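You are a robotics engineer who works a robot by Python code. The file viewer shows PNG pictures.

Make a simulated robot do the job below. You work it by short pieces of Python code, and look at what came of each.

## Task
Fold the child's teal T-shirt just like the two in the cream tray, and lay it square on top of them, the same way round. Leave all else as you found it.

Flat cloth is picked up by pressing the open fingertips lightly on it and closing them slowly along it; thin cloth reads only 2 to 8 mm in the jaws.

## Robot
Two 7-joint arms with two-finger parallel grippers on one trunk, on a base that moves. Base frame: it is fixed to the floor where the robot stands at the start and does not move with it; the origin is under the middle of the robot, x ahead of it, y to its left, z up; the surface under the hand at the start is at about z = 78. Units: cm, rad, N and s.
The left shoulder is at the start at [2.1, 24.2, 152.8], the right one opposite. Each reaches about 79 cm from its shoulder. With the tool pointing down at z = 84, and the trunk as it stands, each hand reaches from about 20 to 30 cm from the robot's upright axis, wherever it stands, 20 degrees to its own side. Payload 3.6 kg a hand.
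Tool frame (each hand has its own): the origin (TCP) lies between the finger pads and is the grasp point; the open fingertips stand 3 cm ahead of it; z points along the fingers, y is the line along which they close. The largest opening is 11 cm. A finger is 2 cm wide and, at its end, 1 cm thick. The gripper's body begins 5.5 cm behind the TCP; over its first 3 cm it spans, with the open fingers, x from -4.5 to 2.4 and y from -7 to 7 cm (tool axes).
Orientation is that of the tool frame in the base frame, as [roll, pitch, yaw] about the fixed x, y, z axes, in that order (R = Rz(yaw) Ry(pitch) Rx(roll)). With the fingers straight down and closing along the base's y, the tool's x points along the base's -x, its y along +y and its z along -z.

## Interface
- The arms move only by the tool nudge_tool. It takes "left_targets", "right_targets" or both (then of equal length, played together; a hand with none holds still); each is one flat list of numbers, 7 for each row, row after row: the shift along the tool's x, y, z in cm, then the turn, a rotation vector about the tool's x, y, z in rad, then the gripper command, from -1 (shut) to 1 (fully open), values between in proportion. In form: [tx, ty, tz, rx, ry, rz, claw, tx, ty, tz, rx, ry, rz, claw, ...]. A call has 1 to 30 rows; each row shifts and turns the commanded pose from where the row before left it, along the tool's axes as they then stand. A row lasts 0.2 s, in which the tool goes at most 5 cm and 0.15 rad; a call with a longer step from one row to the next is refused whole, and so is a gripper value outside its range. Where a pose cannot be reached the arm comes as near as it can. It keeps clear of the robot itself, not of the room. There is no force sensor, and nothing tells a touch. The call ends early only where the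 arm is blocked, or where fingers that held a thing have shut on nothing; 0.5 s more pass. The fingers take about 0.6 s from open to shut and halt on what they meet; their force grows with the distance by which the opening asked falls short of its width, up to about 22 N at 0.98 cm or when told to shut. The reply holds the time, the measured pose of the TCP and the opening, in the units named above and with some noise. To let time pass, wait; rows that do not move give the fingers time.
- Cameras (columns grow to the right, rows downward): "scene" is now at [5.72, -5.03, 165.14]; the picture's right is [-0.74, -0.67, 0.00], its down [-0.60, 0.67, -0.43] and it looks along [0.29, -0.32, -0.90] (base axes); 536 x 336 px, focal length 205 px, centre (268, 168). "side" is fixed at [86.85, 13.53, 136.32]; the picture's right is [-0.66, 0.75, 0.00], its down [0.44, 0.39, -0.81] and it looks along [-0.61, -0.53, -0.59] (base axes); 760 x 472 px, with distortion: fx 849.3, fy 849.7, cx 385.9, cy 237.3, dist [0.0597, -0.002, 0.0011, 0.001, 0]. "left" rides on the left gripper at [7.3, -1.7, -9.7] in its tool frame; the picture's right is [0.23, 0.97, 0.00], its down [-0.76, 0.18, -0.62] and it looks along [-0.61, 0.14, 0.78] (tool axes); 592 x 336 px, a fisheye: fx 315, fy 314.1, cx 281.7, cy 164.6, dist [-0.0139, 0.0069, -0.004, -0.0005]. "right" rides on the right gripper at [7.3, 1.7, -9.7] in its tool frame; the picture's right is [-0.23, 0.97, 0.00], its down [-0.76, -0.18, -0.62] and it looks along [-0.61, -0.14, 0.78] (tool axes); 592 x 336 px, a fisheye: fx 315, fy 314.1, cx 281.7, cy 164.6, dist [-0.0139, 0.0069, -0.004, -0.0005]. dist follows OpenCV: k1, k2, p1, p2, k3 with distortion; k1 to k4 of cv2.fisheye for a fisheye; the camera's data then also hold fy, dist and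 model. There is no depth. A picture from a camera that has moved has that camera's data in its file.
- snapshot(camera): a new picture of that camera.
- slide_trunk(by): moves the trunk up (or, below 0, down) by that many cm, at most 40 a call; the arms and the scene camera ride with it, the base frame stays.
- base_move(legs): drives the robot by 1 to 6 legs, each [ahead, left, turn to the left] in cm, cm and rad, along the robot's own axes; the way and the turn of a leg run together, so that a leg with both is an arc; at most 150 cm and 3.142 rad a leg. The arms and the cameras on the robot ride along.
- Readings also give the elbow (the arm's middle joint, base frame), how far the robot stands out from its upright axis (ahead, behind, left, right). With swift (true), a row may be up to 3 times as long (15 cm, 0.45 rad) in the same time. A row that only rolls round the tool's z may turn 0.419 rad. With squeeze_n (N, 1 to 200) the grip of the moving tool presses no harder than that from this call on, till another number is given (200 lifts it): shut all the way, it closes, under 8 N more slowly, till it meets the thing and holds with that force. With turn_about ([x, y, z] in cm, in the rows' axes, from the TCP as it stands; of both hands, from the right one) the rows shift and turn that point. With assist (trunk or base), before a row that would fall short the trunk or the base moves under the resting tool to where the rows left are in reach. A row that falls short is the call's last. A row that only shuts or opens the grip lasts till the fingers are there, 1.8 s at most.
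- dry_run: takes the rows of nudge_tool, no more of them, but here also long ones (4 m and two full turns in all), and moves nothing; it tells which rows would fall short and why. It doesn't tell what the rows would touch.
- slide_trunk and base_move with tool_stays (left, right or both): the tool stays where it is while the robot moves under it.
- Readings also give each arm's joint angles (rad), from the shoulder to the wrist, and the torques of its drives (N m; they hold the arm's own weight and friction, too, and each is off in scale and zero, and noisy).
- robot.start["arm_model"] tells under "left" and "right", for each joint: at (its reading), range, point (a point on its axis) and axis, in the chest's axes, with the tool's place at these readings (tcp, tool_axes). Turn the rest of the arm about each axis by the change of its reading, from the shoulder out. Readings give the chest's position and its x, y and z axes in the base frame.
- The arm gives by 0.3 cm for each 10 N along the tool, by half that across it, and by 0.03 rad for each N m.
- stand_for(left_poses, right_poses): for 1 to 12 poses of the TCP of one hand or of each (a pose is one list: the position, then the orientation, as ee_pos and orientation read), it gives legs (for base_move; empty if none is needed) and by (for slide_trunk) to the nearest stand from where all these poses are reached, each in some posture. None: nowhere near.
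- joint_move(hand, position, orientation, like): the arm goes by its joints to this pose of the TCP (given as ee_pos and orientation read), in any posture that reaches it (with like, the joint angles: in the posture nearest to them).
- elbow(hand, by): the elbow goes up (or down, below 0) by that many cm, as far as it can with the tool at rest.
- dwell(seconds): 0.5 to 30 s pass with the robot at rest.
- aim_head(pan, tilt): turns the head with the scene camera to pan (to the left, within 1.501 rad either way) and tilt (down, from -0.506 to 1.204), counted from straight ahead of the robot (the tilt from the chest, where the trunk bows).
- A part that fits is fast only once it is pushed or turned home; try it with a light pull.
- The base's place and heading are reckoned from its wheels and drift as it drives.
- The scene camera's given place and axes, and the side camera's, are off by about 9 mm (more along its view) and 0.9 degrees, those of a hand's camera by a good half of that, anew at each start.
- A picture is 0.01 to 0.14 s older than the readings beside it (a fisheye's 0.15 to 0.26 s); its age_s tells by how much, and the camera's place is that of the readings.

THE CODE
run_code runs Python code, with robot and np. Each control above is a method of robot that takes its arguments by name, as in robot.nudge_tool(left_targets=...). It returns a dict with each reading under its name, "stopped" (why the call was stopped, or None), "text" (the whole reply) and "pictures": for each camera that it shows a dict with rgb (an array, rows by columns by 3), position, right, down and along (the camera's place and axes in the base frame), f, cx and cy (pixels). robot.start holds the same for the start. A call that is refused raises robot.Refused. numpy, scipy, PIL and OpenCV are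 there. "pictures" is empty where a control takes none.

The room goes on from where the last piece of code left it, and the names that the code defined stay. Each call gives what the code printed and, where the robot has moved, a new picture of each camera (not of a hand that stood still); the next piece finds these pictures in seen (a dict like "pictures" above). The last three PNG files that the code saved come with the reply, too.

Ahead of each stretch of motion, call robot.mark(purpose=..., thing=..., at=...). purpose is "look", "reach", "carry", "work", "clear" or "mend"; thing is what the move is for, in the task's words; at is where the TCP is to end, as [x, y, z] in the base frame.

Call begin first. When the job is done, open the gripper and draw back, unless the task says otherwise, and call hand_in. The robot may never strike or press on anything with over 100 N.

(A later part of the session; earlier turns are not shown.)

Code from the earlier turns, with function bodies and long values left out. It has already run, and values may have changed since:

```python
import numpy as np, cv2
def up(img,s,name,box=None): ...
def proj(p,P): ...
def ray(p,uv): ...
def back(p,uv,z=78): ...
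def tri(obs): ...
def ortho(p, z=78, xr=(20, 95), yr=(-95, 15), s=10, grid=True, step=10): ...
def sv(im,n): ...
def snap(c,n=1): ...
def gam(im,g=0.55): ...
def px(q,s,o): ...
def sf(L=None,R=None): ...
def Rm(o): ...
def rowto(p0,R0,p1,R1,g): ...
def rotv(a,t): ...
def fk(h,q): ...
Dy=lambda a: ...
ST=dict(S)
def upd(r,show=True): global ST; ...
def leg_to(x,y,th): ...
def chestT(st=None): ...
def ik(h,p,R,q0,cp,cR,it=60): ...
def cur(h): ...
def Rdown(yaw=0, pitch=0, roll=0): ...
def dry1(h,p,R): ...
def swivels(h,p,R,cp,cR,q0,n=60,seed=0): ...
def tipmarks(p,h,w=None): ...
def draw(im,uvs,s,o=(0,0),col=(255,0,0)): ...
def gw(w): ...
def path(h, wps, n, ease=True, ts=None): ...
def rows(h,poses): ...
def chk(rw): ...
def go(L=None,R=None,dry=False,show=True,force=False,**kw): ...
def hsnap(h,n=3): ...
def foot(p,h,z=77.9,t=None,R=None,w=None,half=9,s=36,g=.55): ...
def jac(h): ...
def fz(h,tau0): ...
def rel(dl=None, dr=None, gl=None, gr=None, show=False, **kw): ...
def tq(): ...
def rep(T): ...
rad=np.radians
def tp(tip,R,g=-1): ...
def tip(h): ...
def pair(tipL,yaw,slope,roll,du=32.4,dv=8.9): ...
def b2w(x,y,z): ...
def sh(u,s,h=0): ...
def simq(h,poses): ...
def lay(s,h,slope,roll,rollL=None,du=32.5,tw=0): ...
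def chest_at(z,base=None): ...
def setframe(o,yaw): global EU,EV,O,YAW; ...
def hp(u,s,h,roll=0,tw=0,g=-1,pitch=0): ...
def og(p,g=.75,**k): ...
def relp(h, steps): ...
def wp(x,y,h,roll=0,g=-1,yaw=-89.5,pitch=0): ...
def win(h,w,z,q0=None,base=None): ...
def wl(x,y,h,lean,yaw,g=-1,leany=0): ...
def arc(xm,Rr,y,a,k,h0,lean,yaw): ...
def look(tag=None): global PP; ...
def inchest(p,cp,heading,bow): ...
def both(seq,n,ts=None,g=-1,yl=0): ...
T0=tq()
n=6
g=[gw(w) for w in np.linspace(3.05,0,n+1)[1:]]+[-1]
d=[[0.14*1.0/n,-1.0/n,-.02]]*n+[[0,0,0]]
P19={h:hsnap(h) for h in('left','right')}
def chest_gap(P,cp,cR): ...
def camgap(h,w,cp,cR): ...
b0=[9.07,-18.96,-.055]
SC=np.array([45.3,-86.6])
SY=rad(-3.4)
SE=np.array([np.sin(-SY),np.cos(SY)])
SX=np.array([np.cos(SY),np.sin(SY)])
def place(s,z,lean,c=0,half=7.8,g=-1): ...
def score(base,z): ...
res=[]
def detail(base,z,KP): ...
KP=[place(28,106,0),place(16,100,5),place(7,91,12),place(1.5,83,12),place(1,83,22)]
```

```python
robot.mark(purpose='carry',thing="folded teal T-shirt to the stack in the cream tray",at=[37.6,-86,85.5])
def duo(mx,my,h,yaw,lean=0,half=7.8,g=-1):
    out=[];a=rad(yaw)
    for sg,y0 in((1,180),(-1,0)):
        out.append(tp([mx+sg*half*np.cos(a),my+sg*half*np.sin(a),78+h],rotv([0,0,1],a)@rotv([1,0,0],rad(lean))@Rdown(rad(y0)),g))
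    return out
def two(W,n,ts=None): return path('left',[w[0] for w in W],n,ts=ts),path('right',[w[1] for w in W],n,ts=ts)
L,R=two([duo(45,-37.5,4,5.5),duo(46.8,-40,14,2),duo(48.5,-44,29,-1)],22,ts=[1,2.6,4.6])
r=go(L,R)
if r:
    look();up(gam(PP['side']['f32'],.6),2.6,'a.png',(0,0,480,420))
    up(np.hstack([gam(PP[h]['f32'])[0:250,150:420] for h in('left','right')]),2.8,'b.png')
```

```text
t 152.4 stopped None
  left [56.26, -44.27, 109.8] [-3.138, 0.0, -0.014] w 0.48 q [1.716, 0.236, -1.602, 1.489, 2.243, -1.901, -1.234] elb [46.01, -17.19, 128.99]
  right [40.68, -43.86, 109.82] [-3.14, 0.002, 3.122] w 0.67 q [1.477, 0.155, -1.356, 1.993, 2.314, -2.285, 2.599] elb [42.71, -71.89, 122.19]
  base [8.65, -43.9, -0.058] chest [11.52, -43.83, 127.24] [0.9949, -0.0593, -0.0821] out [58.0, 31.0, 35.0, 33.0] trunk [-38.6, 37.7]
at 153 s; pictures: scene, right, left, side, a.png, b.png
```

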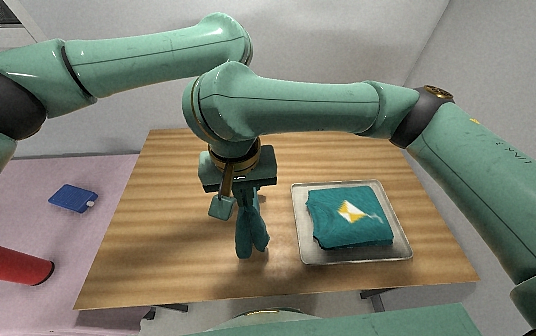

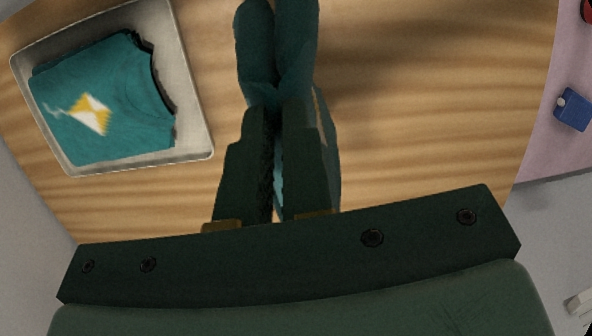

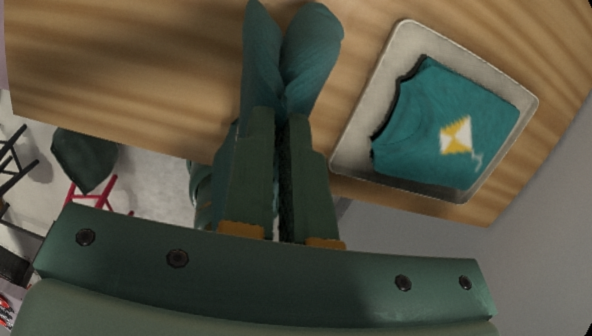

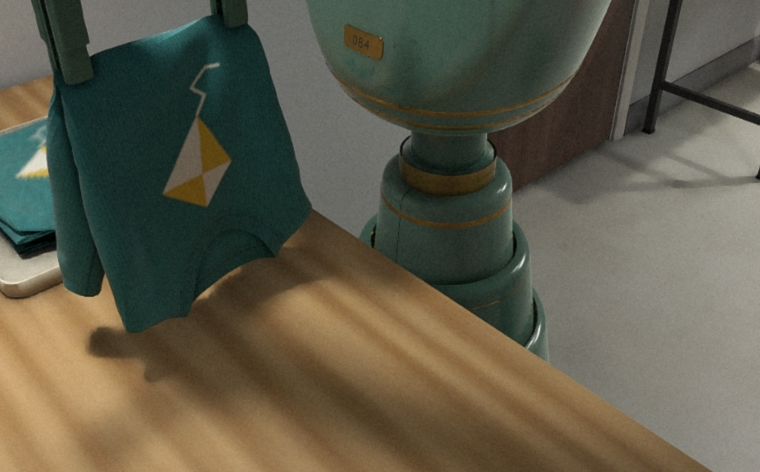

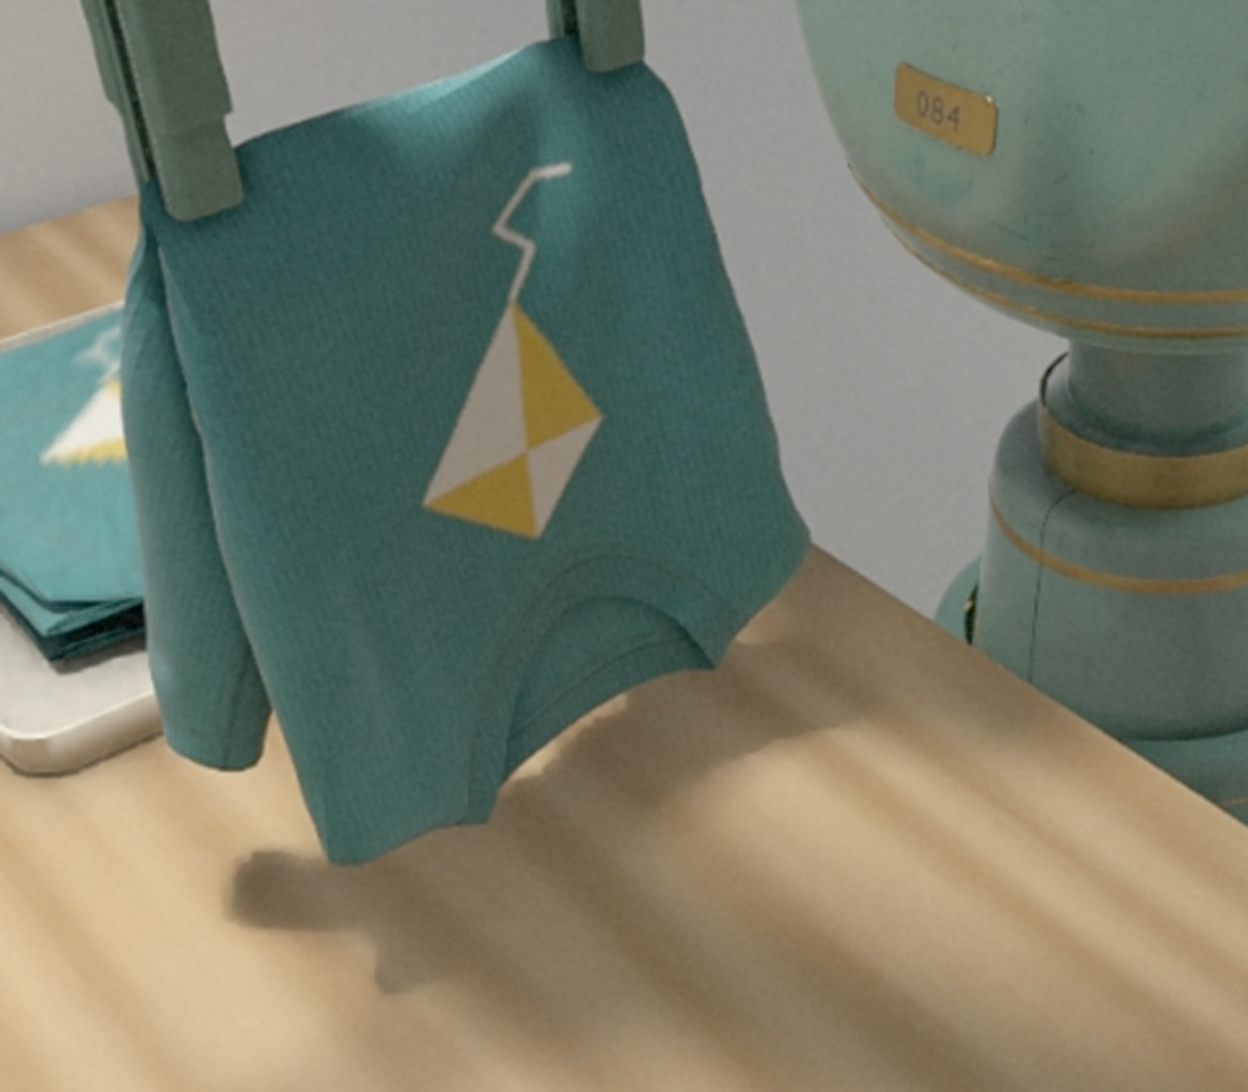

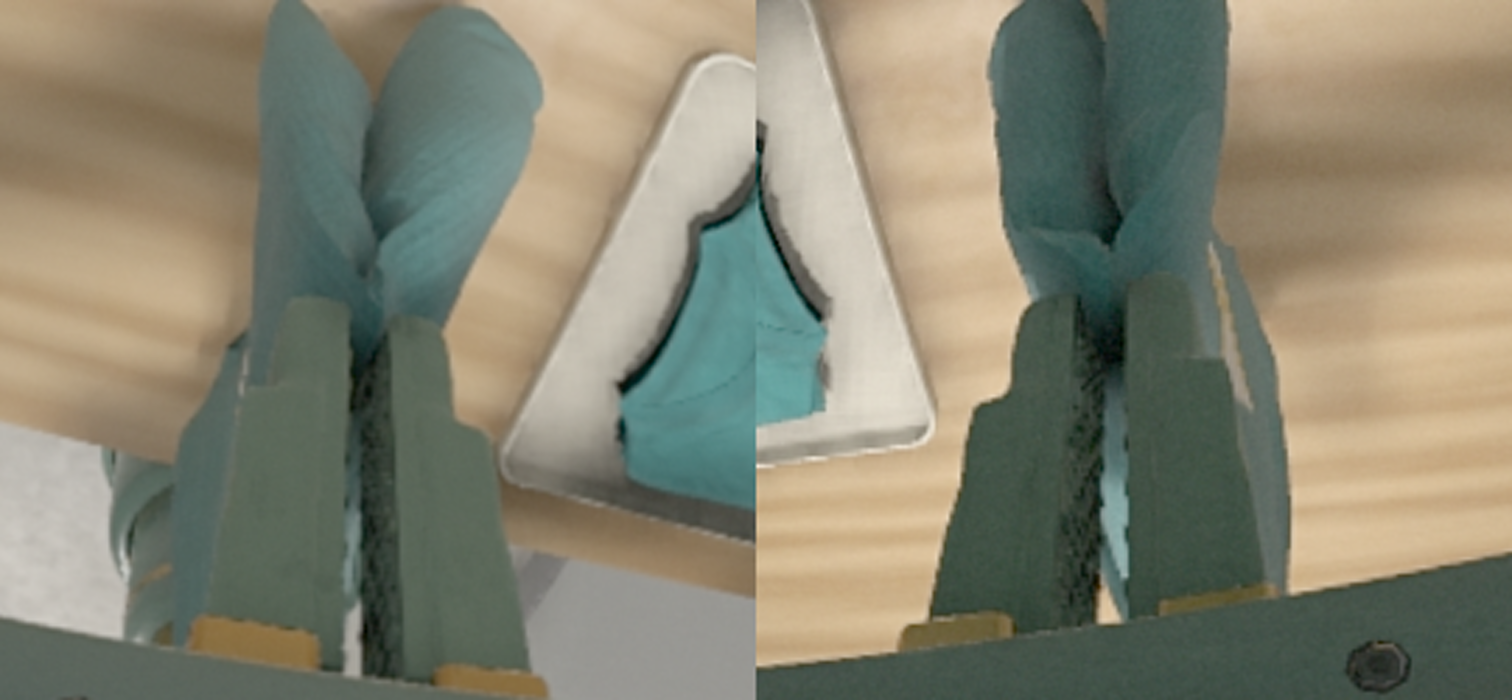

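```python
def onY(p,uv,y):
    d=ray(p,uv);return p['position']+d*(y-p['position'][1])/d[1]
s=PP['side']
for n,uv,y in[('tipL',(190,218),-43.0),('tipR',(615,70),-42.6),('neckF',(487,823),-42.5),('neckN',(716,667),-42.5),('shF',(335,862),-42.5),('shN',(810,540),-42.5),('hemF',(235,770),-46.5),('tail',(570,167),-42.5),('kc',(527,450),-42.5)]:
    print(n,onY(s,px(uv,2.6,(0,0)),y).round(1))
sv(np.hstack([og(PP[c],z=81.2,xr=(30,62),yr=(-93,-58),s=20,step=5,g=.7) for c in('left','right')]),'b.png')
sv(np.hstack([og(PP[c],z=81.2,xr=(30,62),yr=(-93,-58),s=20,step=5,g=.7) for c in('scene',)]),'c.png')
up(gam(PP['scene']['f32'],.5),8,'a.png',(200,170,300,280))
```

```text
tipL [ 58.3 -43.  107.6]
tipR [ 42.7 -42.6 107.5]
neckF [ 52.7 -42.5  80.9]
neckN [ 41.  -42.5  81.5]
shF [ 58.9 -42.5  83.2]
shN [ 35.4 -42.5  84.9]
hemF [ 59.7 -46.5  85.7]
tail [ 45.1 -42.5 104.9]
kc [ 48.5 -42.5  95.4]
at 153 s; pictures: b.png, c.png, a.png
```

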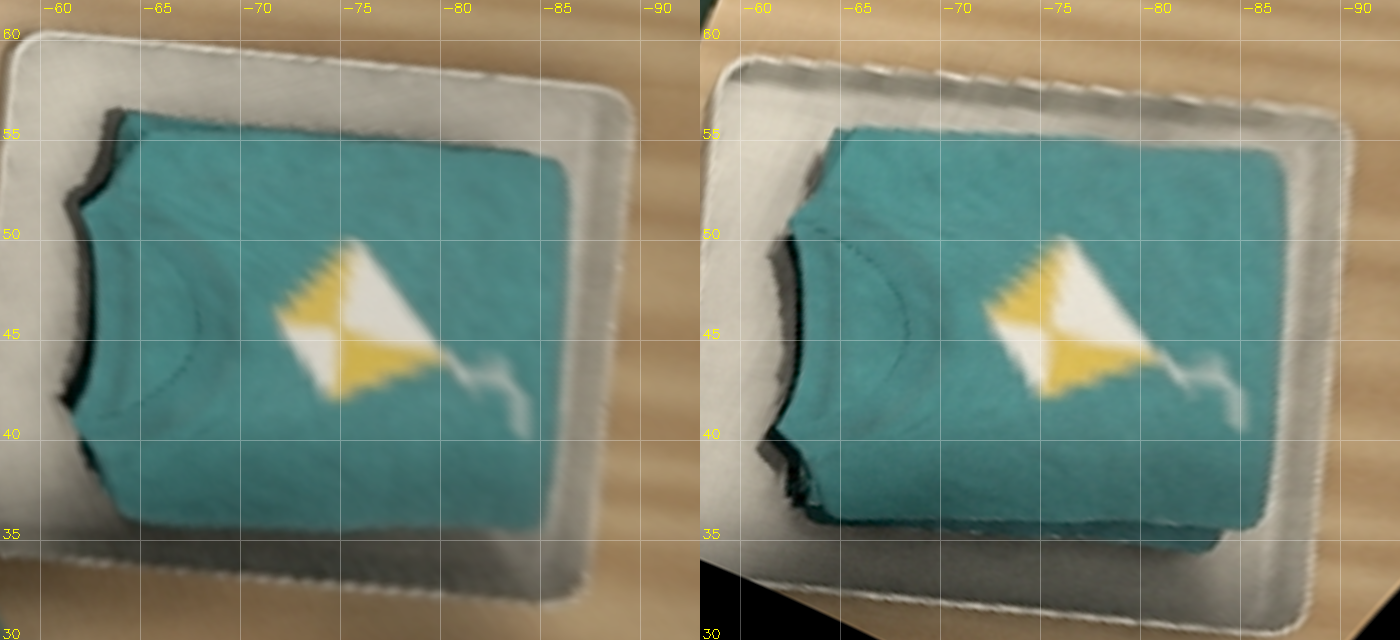

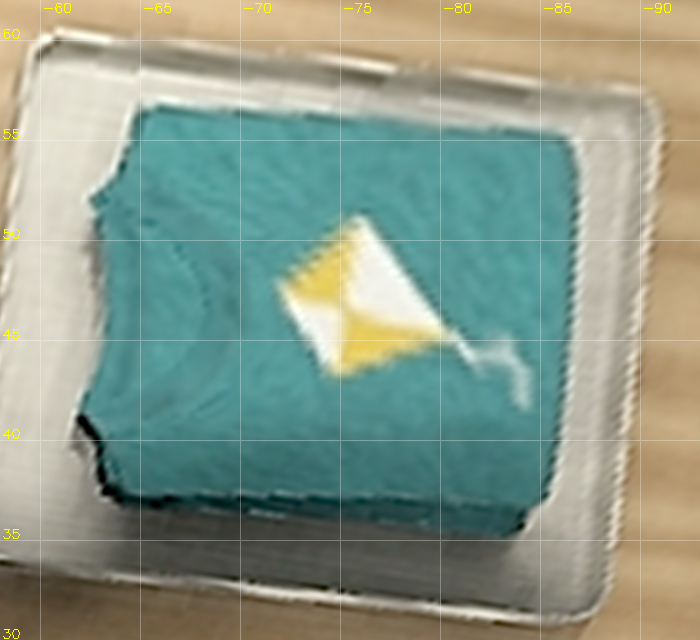

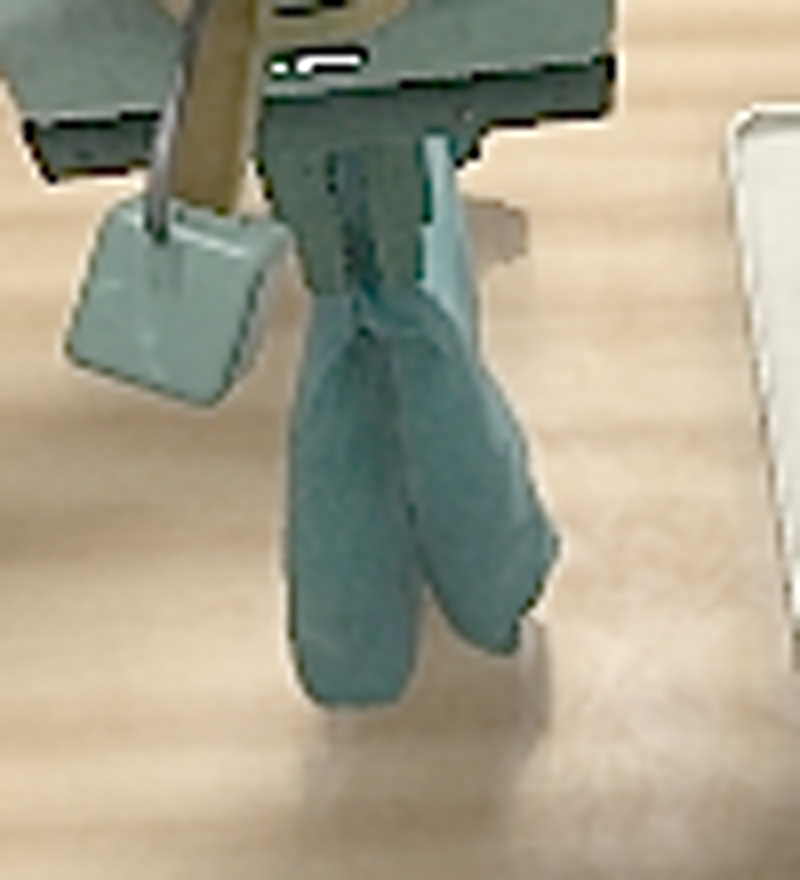

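```python
up(gam(PP['left']['f32'],.55),6,'a.png',(190,0,400,200))
up(gam(PP['right']['f32'],.55),6,'b.png',(190,0,400,200))
for z in(83,85,87):
    print(z,'L chest',back(PP['left'],(252,0),z).round(1),'L hem',back(PP['left'],(315,2),z).round(1),'R hem',back(PP['right'],(255,0),z).round(1),'scene chest',back(PP['scene'],(243,258),z).round(1),'scene hem',back(PP['scene'],(262,252),z).round(1))
print(tri([(PP['side'],px((810,540),2.6,(0,0))),(PP['scene'],(239,257))]))
print(tri([(PP['side'],px((335,862),2.6,(0,0))),(PP['left'],(251,0))]))
```

```text
83 L chest [ 57.8 -40.7  83. ] L hem [ 59.2 -47.6  83. ] R hem [ 37.9 -46.1  83. ] scene chest [ 37.8 -41.1  83. ] scene hem [ 38.5 -46.4  83. ]
85 L chest [ 58.2 -40.8  85. ] L hem [ 59.4 -47.4  85. ] R hem [ 37.7 -45.9  85. ] scene chest [ 37.2 -41.2  85. ] scene hem [ 37.9 -46.3  85. ]
87 L chest [ 58.5 -40.9  87. ] L hem [ 59.7 -47.1  87. ] R hem [ 37.4 -45.7  87. ] scene chest [ 36.6 -41.4  87. ] scene hem [ 37.3 -46.3  87. ]
(array([ 37.16742746, -40.45358987,  86.74181255]), [array([0.8, 0.1]), array([ 0.2, -0.3])])
(array([ 58.84385774, -40.90354714,  84.63138615]), [array([ 8.2, -4.1]), array([ 3.5, -6. ])])
at 153 s; pictures: a.png, b.png
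```

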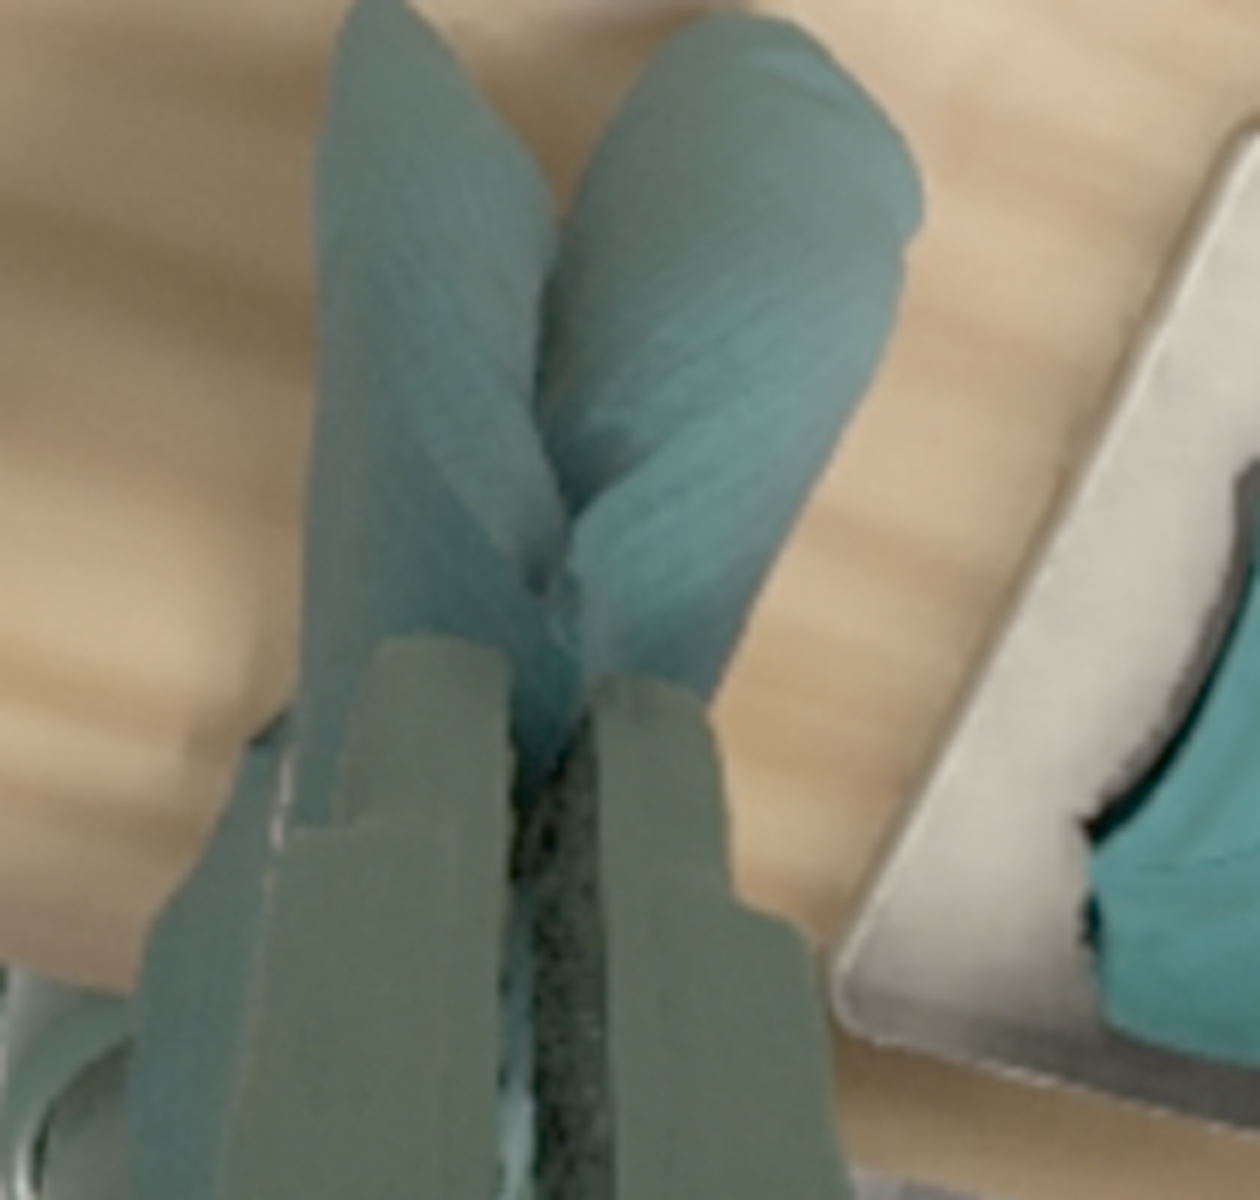

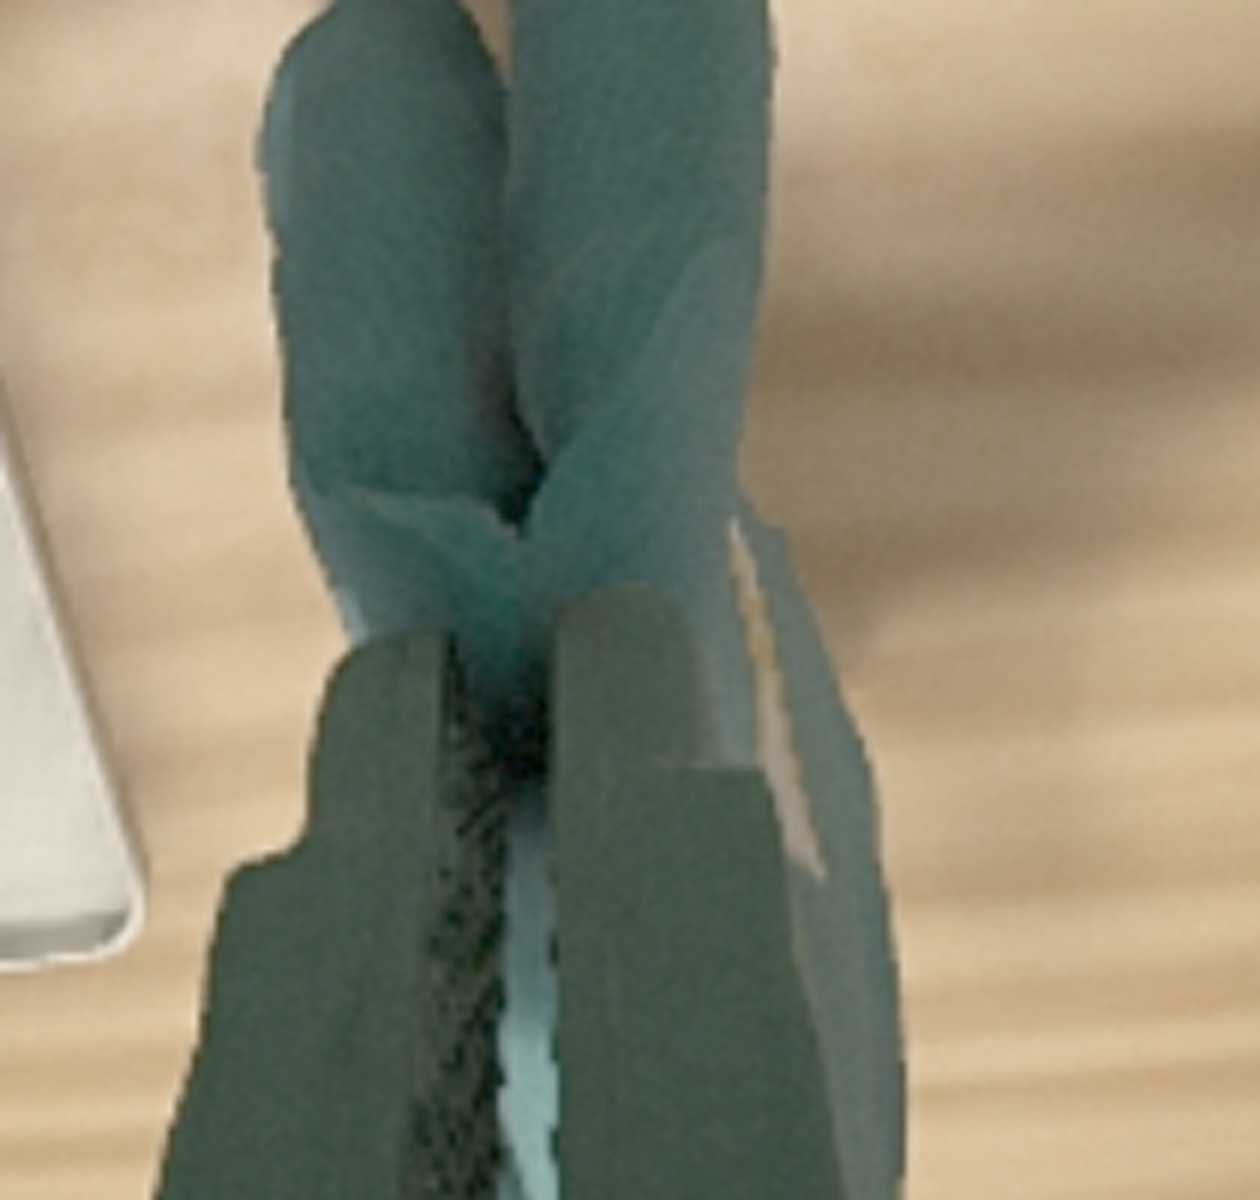

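```python
SC=np.array([45.15,-86.4]);SY=rad(-3.2);SE=np.array([np.sin(-SY),np.cos(SY)]);SX=np.array([np.cos(SY),np.sin(SY)])
r=upd(robot.base_move(legs=[leg_to(7.0,-56.5,-0.058)]))
look()
sv(np.hstack([og(PP[c],z=81.2,xr=(30,62),yr=(-93,-58),s=20,step=5,g=.7) for c in('left','right')]),'b.png')
L,R=two([place(27.5,102.6,0,half=7.85),place(21.3,101.4,3,half=7.9),place(15.7,98.2,7,half=7.9)],16,ts=[.8,1.8,2.9])
simq('left',L);simq('right',R);go(L,R,dry=True)
```

```text
t 154.8 stopped None
  left [54.54, -56.47, 109.79] [-3.136, 0.0, -0.012] w 0.48 q [1.716, 0.236, -1.602, 1.492, 2.243, -1.899, -1.232] elb [44.3, -29.4, 129.0]
  right [39.02, -56.17, 109.8] [-3.14, 0.002, 3.126] w 0.67 q [1.475, 0.155, -1.356, 1.993, 2.314, -2.286, 2.599] elb [41.09, -84.11, 122.19]
  base [7.21, -55.86, -0.053] chest [9.82, -56.23, 127.25] [0.9951, -0.0562, -0.0819] out [58.0, 31.0, 35.0, 33.0] trunk [-38.6, 37.7]
left 4 [ 54.5 -58.5 106.2] [ 1.63  0.17 -1.61  1.43  2.15 -1.85 -1.28] 0.0 [ 44. -31. 126.]
left 8 [ 54.3 -63.5 104.8] [ 1.61 -0.01 -1.63  1.24  2.13 -1.86 -1.3 ] 0.0 [ 44. -37. 126.]
left 12 [ 54.1 -68.5 103.2] [ 1.58 -0.23 -1.65  0.96  2.13 -1.89 -1.34] 0.0 [ 42. -44. 125.]
left 16 [ 53.9 -71.5 101.2] [ 1.52 -0.38 -1.64  0.67  2.07 -1.91 -1.43] 2.19 [ 40. -48. 123.]
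right 4 [ 38.9 -57.8 106.2] [ 1.37  0.21 -1.38  2.04  2.2  -2.28  2.59] 0.0 [ 40. -86. 119.]
right 8 [ 38.6 -62.5 104.8] [ 1.28  0.39 -1.33  2.17  2.15 -2.27  2.53] 0.0 [ 38. -91. 117.]
right 12 [ 38.3 -67.6 103.2] [ 1.13  0.58 -1.22  2.28  2.07 -2.25  2.38] 0.0 [ 34. -97. 114.]
right 16 [ 38.1 -70.6 101.2] [ 0.98  0.7  -1.12  2.32  1.97 -2.2   2.22] 0.0 [  30. -100.  112.]
DRY {'left_targets': (np.float64(1.56), np.float64(0.013)), 'right_targets': (np.float64(1.59), np.float64(0.013))} every row is in reach
at 157 s; pictures: scene, right, left, side, b.png
```

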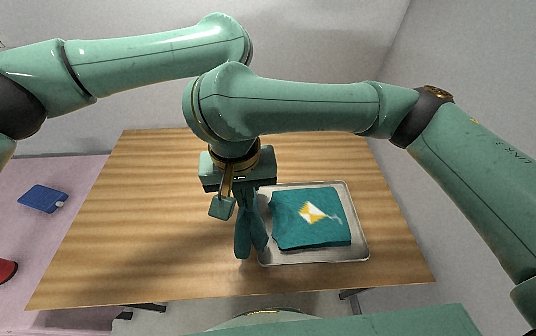

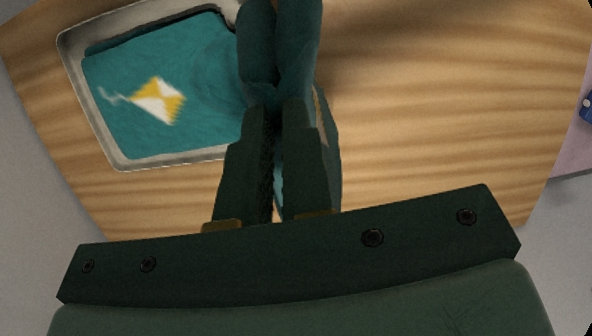

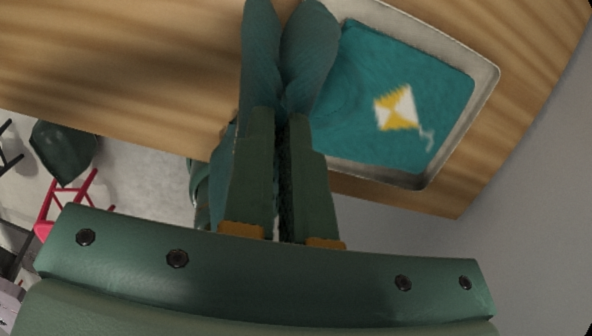

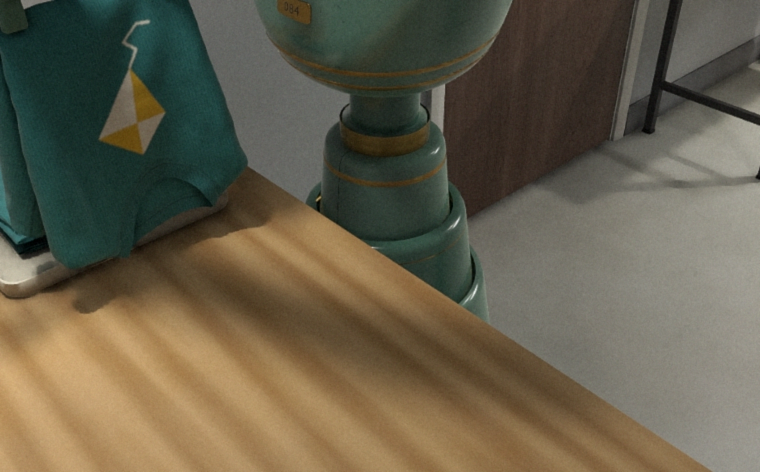

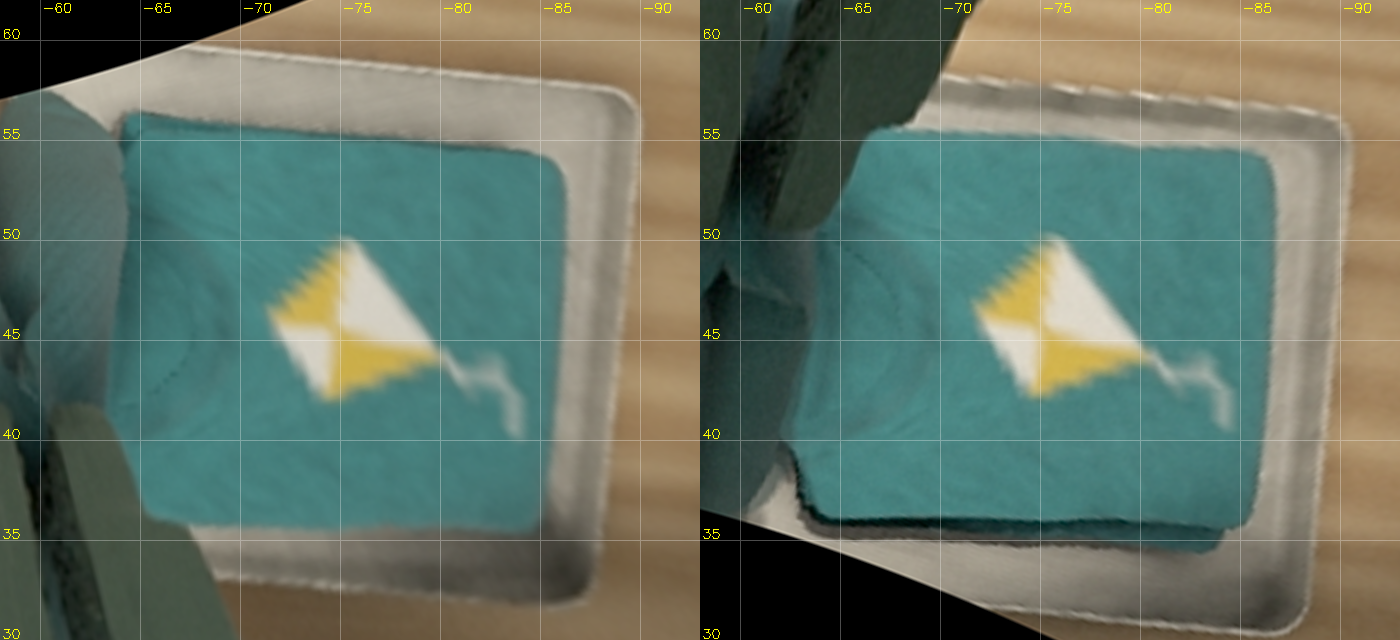

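```python
SC=np.array([45.15,-86.2])
print('table corner',back(PP['scene'],(436,282),78).round(1))
L,R=two([place(29.6,103.2,0,half=7.85),place(25,102.1,2,half=7.9),place(19.5,100.4,5,half=7.9)],15,ts=[.9,1.9,3.0])
r=go(L,R)
if r:
    look();up(gam(PP['side']['f32'],.6),4,'a.png',(0,0,300,310))
    up(gam(PP['scene']['f32'],.55),7,'b.png',(220,150,400,290))
```

```text
table corner [  23.  -104.5   78. ]
t 160.7 stopped None
  left [54.08, -67.28, 103.44] [-3.061, 0.001, -0.052] w 0.48 q [1.585, -0.182, -1.641, 1.026, 2.126, -1.899, -1.316] elb [42.7, -42.3, 124.88]
  right [38.31, -66.42, 103.43] [3.056, -0.005, 3.089] w 0.66 q [1.148, 0.548, -1.234, 2.264, 2.08, -2.251, 2.402] elb [34.59, -95.6, 114.5]
  base [7.21, -55.86, -0.053] chest [9.82, -56.13, 127.3] [0.9951, -0.0559, -0.0817] out [58.0, 31.0, 30.0, 45.0] trunk [-38.6, 37.7]
at 162 s; pictures: scene, right, left, side, a.png, b.png
```

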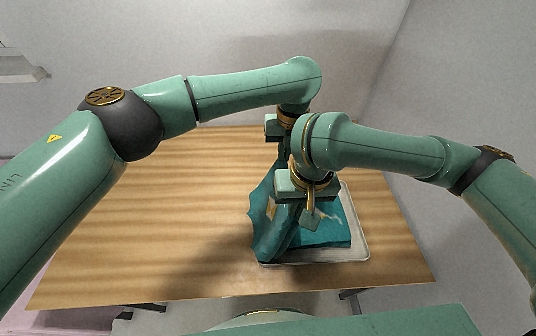

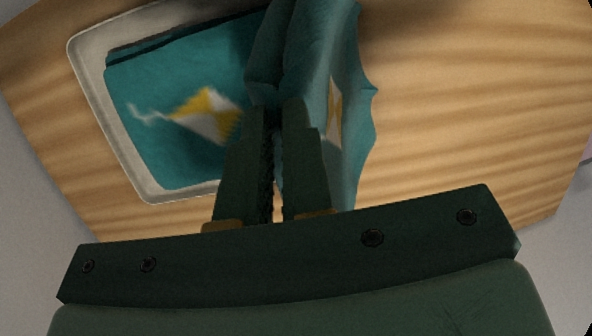

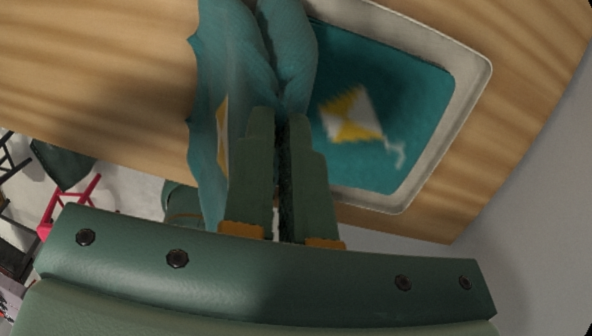

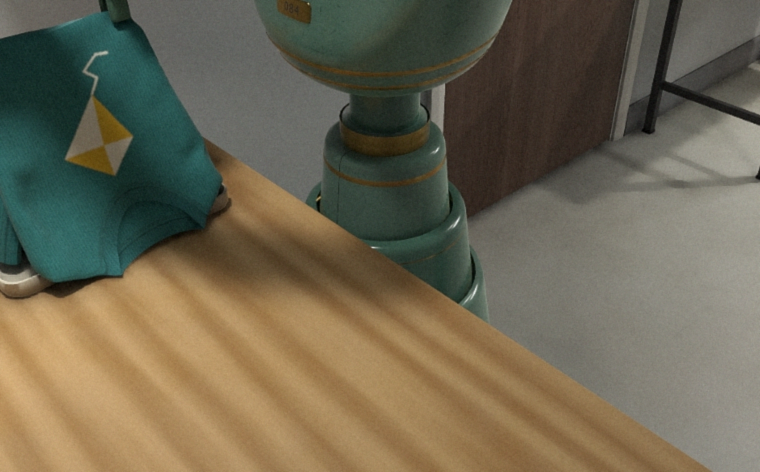

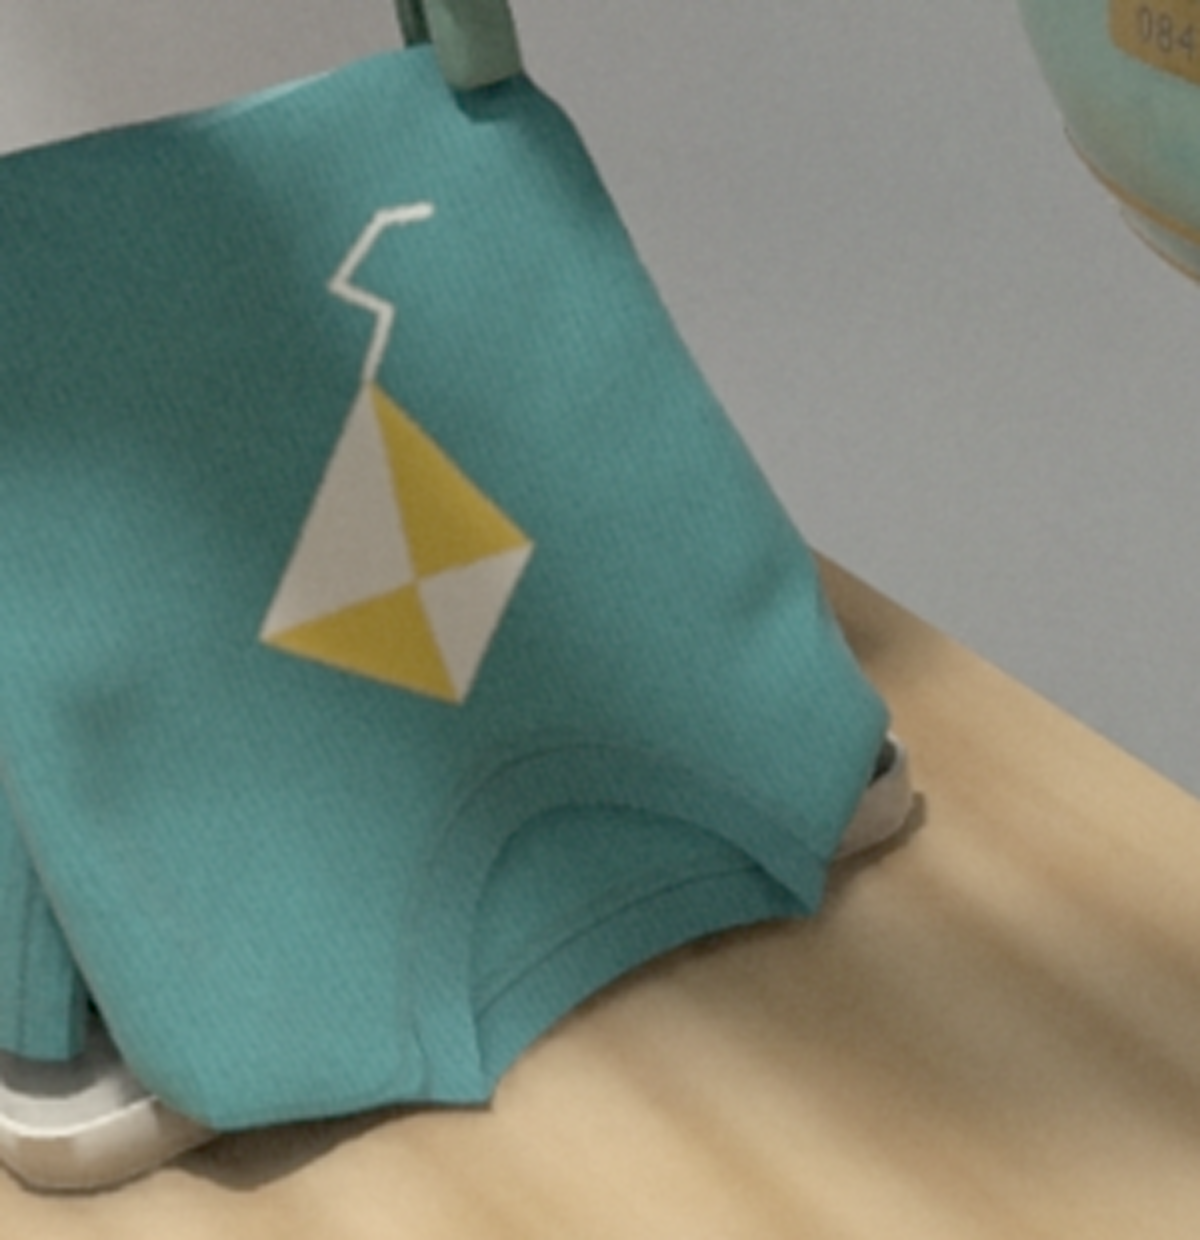

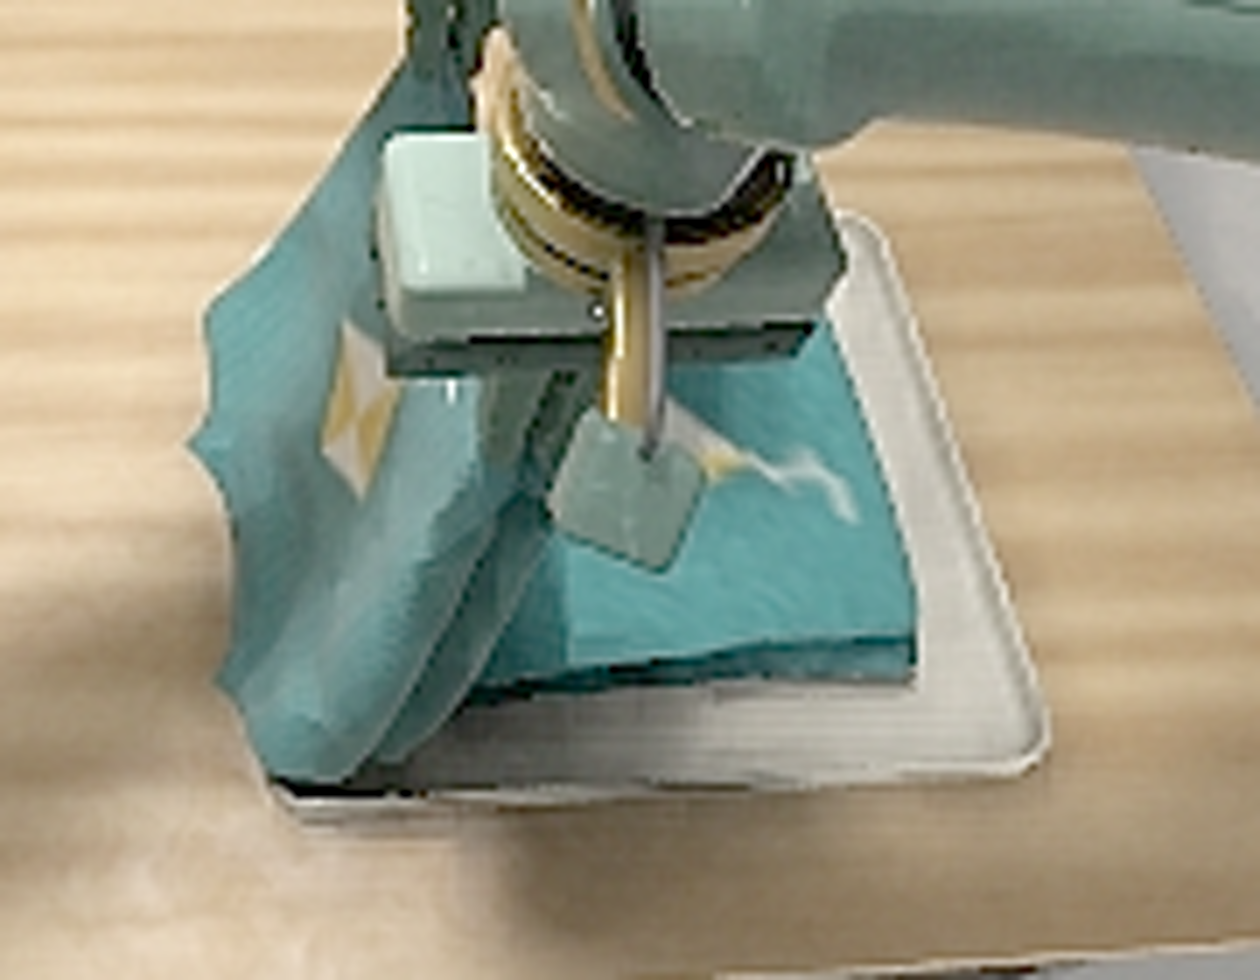

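```python
r=upd(robot.base_move(legs=[leg_to(11.5,-56,rad(-41))],tool_stays='both'))
print([l for l in r['text'].split('\n') if 'reach' in l or 'short' in l or 'bump' in l])
look()
sv(np.hstack([og(PP[c],z=81.2,xr=(30,62),yr=(-93,-58),s=20,step=5,g=.7) for c in('left','right')]),'b.png')
W=[place(15.5,98.2,7,half=7.9),place(9,92.4,12,half=7.9),place(4.2,87,17,half=7.9),place(1.6,84,20,half=7.9)]
L,R=two(W,20,ts=[1,2.8,4.4,5.4])
simq('left',L);simq('right',R);go(L,R,dry=True)
```

```text
t 167.5 stopped None
  left [54.15, -66.89, 103.44] [-3.058, 0.003, -0.042] w 0.48 q [1.712, 0.792, -1.803, 2.033, 2.1, -1.761, -0.696] elb [61.79, -41.11, 127.89]
  right [38.31, -66.2, 103.36] [3.056, -0.005, 3.093] w 0.66 q [1.168, -0.096, -1.358, 1.852, 2.066, -2.351, 2.047] elb [23.69, -91.2, 113.4]
  base [11.09, -56.0, -0.708] chest [13.29, -58.02, 127.29] [0.7572, -0.6481, -0.0815] out [47.0, 31.0, 51.0, 30.0] trunk [-38.6, 37.7]
[]
left 4 [ 53.9 -70.9 101.6] [ 1.67  0.64 -1.81  1.87  2.1  -1.76 -0.71] 0.0 [ 61. -46. 127.]
left 8 [ 53.7 -75.6  97.9] [ 1.59  0.44 -1.82  1.62  2.09 -1.76 -0.76] 0.0 [ 60. -52. 125.]
left 12 [ 53.4 -80.1  93.4] [ 1.49  0.23 -1.83  1.28  2.09 -1.78 -0.85] 0.0 [ 56. -57. 121.]
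left 16 [ 53.2 -83.7  89.4] [ 1.38 -0.   -1.83  0.87  2.09 -1.82 -1.01] 0.01 [ 51. -63. 118.]
left 20 [ 53.1 -86.1  86.8] [ 1.26 -0.33 -1.82  0.19  2.06 -1.83 -1.32] 0.23 [ 42. -68. 116.]
right 4 [ 38.1 -70.  101.5] [ 1.08  0.02 -1.3   1.89  2.01 -2.36  1.93] 0.0 [ 21. -93. 111.]
right 8 [ 37.9 -74.7  97.9] [ 0.92  0.15 -1.18  1.88  1.9  -2.34  1.71] 0.0 [ 16. -95. 107.]
right 12 [ 37.6 -79.2  93.4] [ 0.75  0.22 -1.02  1.81  1.76 -2.27  1.4 ] 0.0 [ 12. -94. 104.]
right 16 [ 37.4 -82.9  89.4] [ 0.65  0.25 -0.9   1.69  1.66 -2.17  1.12] 0.0 [  9. -94. 102.]
right 20 [ 37.3 -85.2  86.8] [ 0.61  0.26 -0.83  1.59  1.62 -2.09  0.93] 0.02 [  8. -93. 102.]
DRY {'left_targets': (np.float64(1.63), np.float64(0.018)), 'right_targets': (np.float64(1.64), np.float64(0.018))} every row is in reach
at 168 s; pictures: scene, left, side, b.png
```

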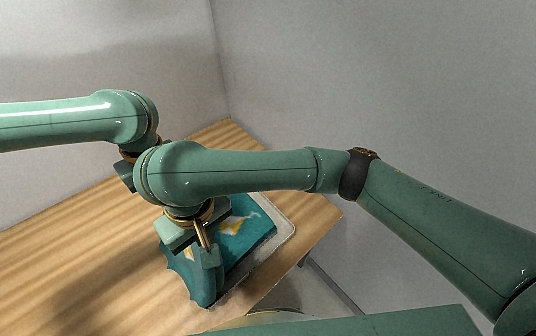

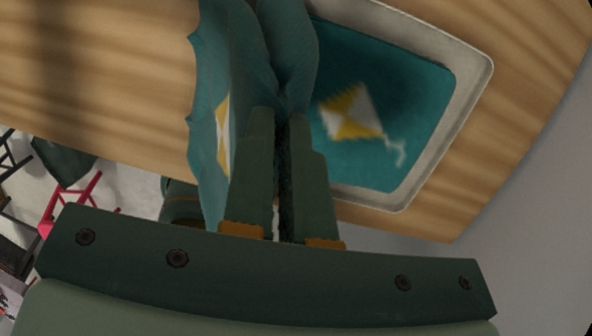

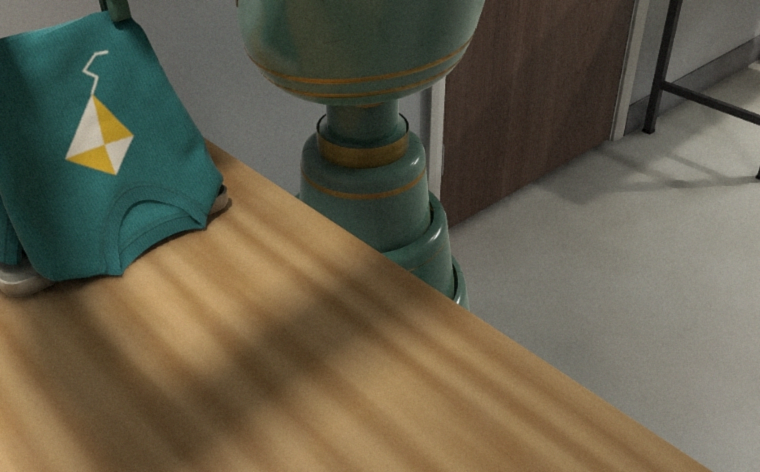

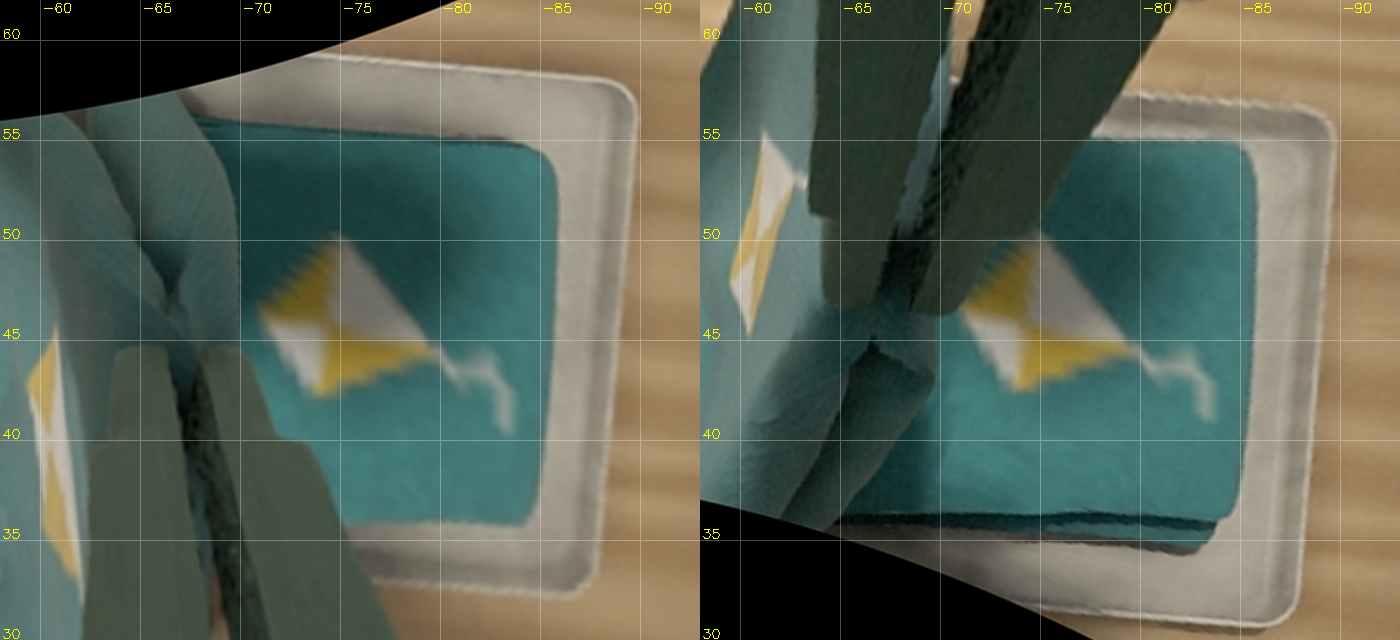

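```python
SC=np.array([45.45,-85.6]);SY=rad(-2.8);SE=np.array([np.sin(-SY),np.cos(SY)]);SX=np.array([np.cos(SY),np.sin(SY)])
W=[place(15.2,98.2,7,half=7.9),place(9,92.4,12,half=7.9),place(4.6,87.2,17,half=7.9),place(3.0,84.6,19,half=7.9)]
L,R=two(W,20,ts=[1,2.8,4.3,5.1])
r=go(L,R)
if r:
    look();up(gam(PP['side']['f32'],.6),5,'a.png',(0,50,270,310))
    sv(np.hstack([og(PP[c],z=82.3,xr=(29,63),yr=(-91,-56),s=20,step=5,g=.65) for c in('left','right')]),'b.png')
    sv(np.hstack([og(PP[c],z=82.3,xr=(29,63),yr=(-91,-56),s=20,step=5,g=.65) for c in('scene','side')]),'c.png')
```

```text
t 173.0 stopped None
  left [53.44, -84.04, 87.44] [-2.813, -0.001, -0.047] w 0.46 q [1.326, -0.07, -1.817, 0.709, 2.063, -1.826, -1.07] elb [49.29, -63.6, 116.58]
  right [37.69, -83.23, 87.46] [2.811, 0.002, 3.093] w 0.66 q [0.623, 0.243, -0.881, 1.627, 1.611, -2.098, 1.005] elb [8.79, -93.1, 101.7]
  base [11.09, -56.0, -0.708] chest [13.28, -58.06, 127.28] [0.7572, -0.648, -0.0817] out [60.0, 31.0, 30.0, 37.0] trunk [-38.6, 37.7]
at 173 s; pictures: scene, right, left, side, a.png, b.png, c.png
```

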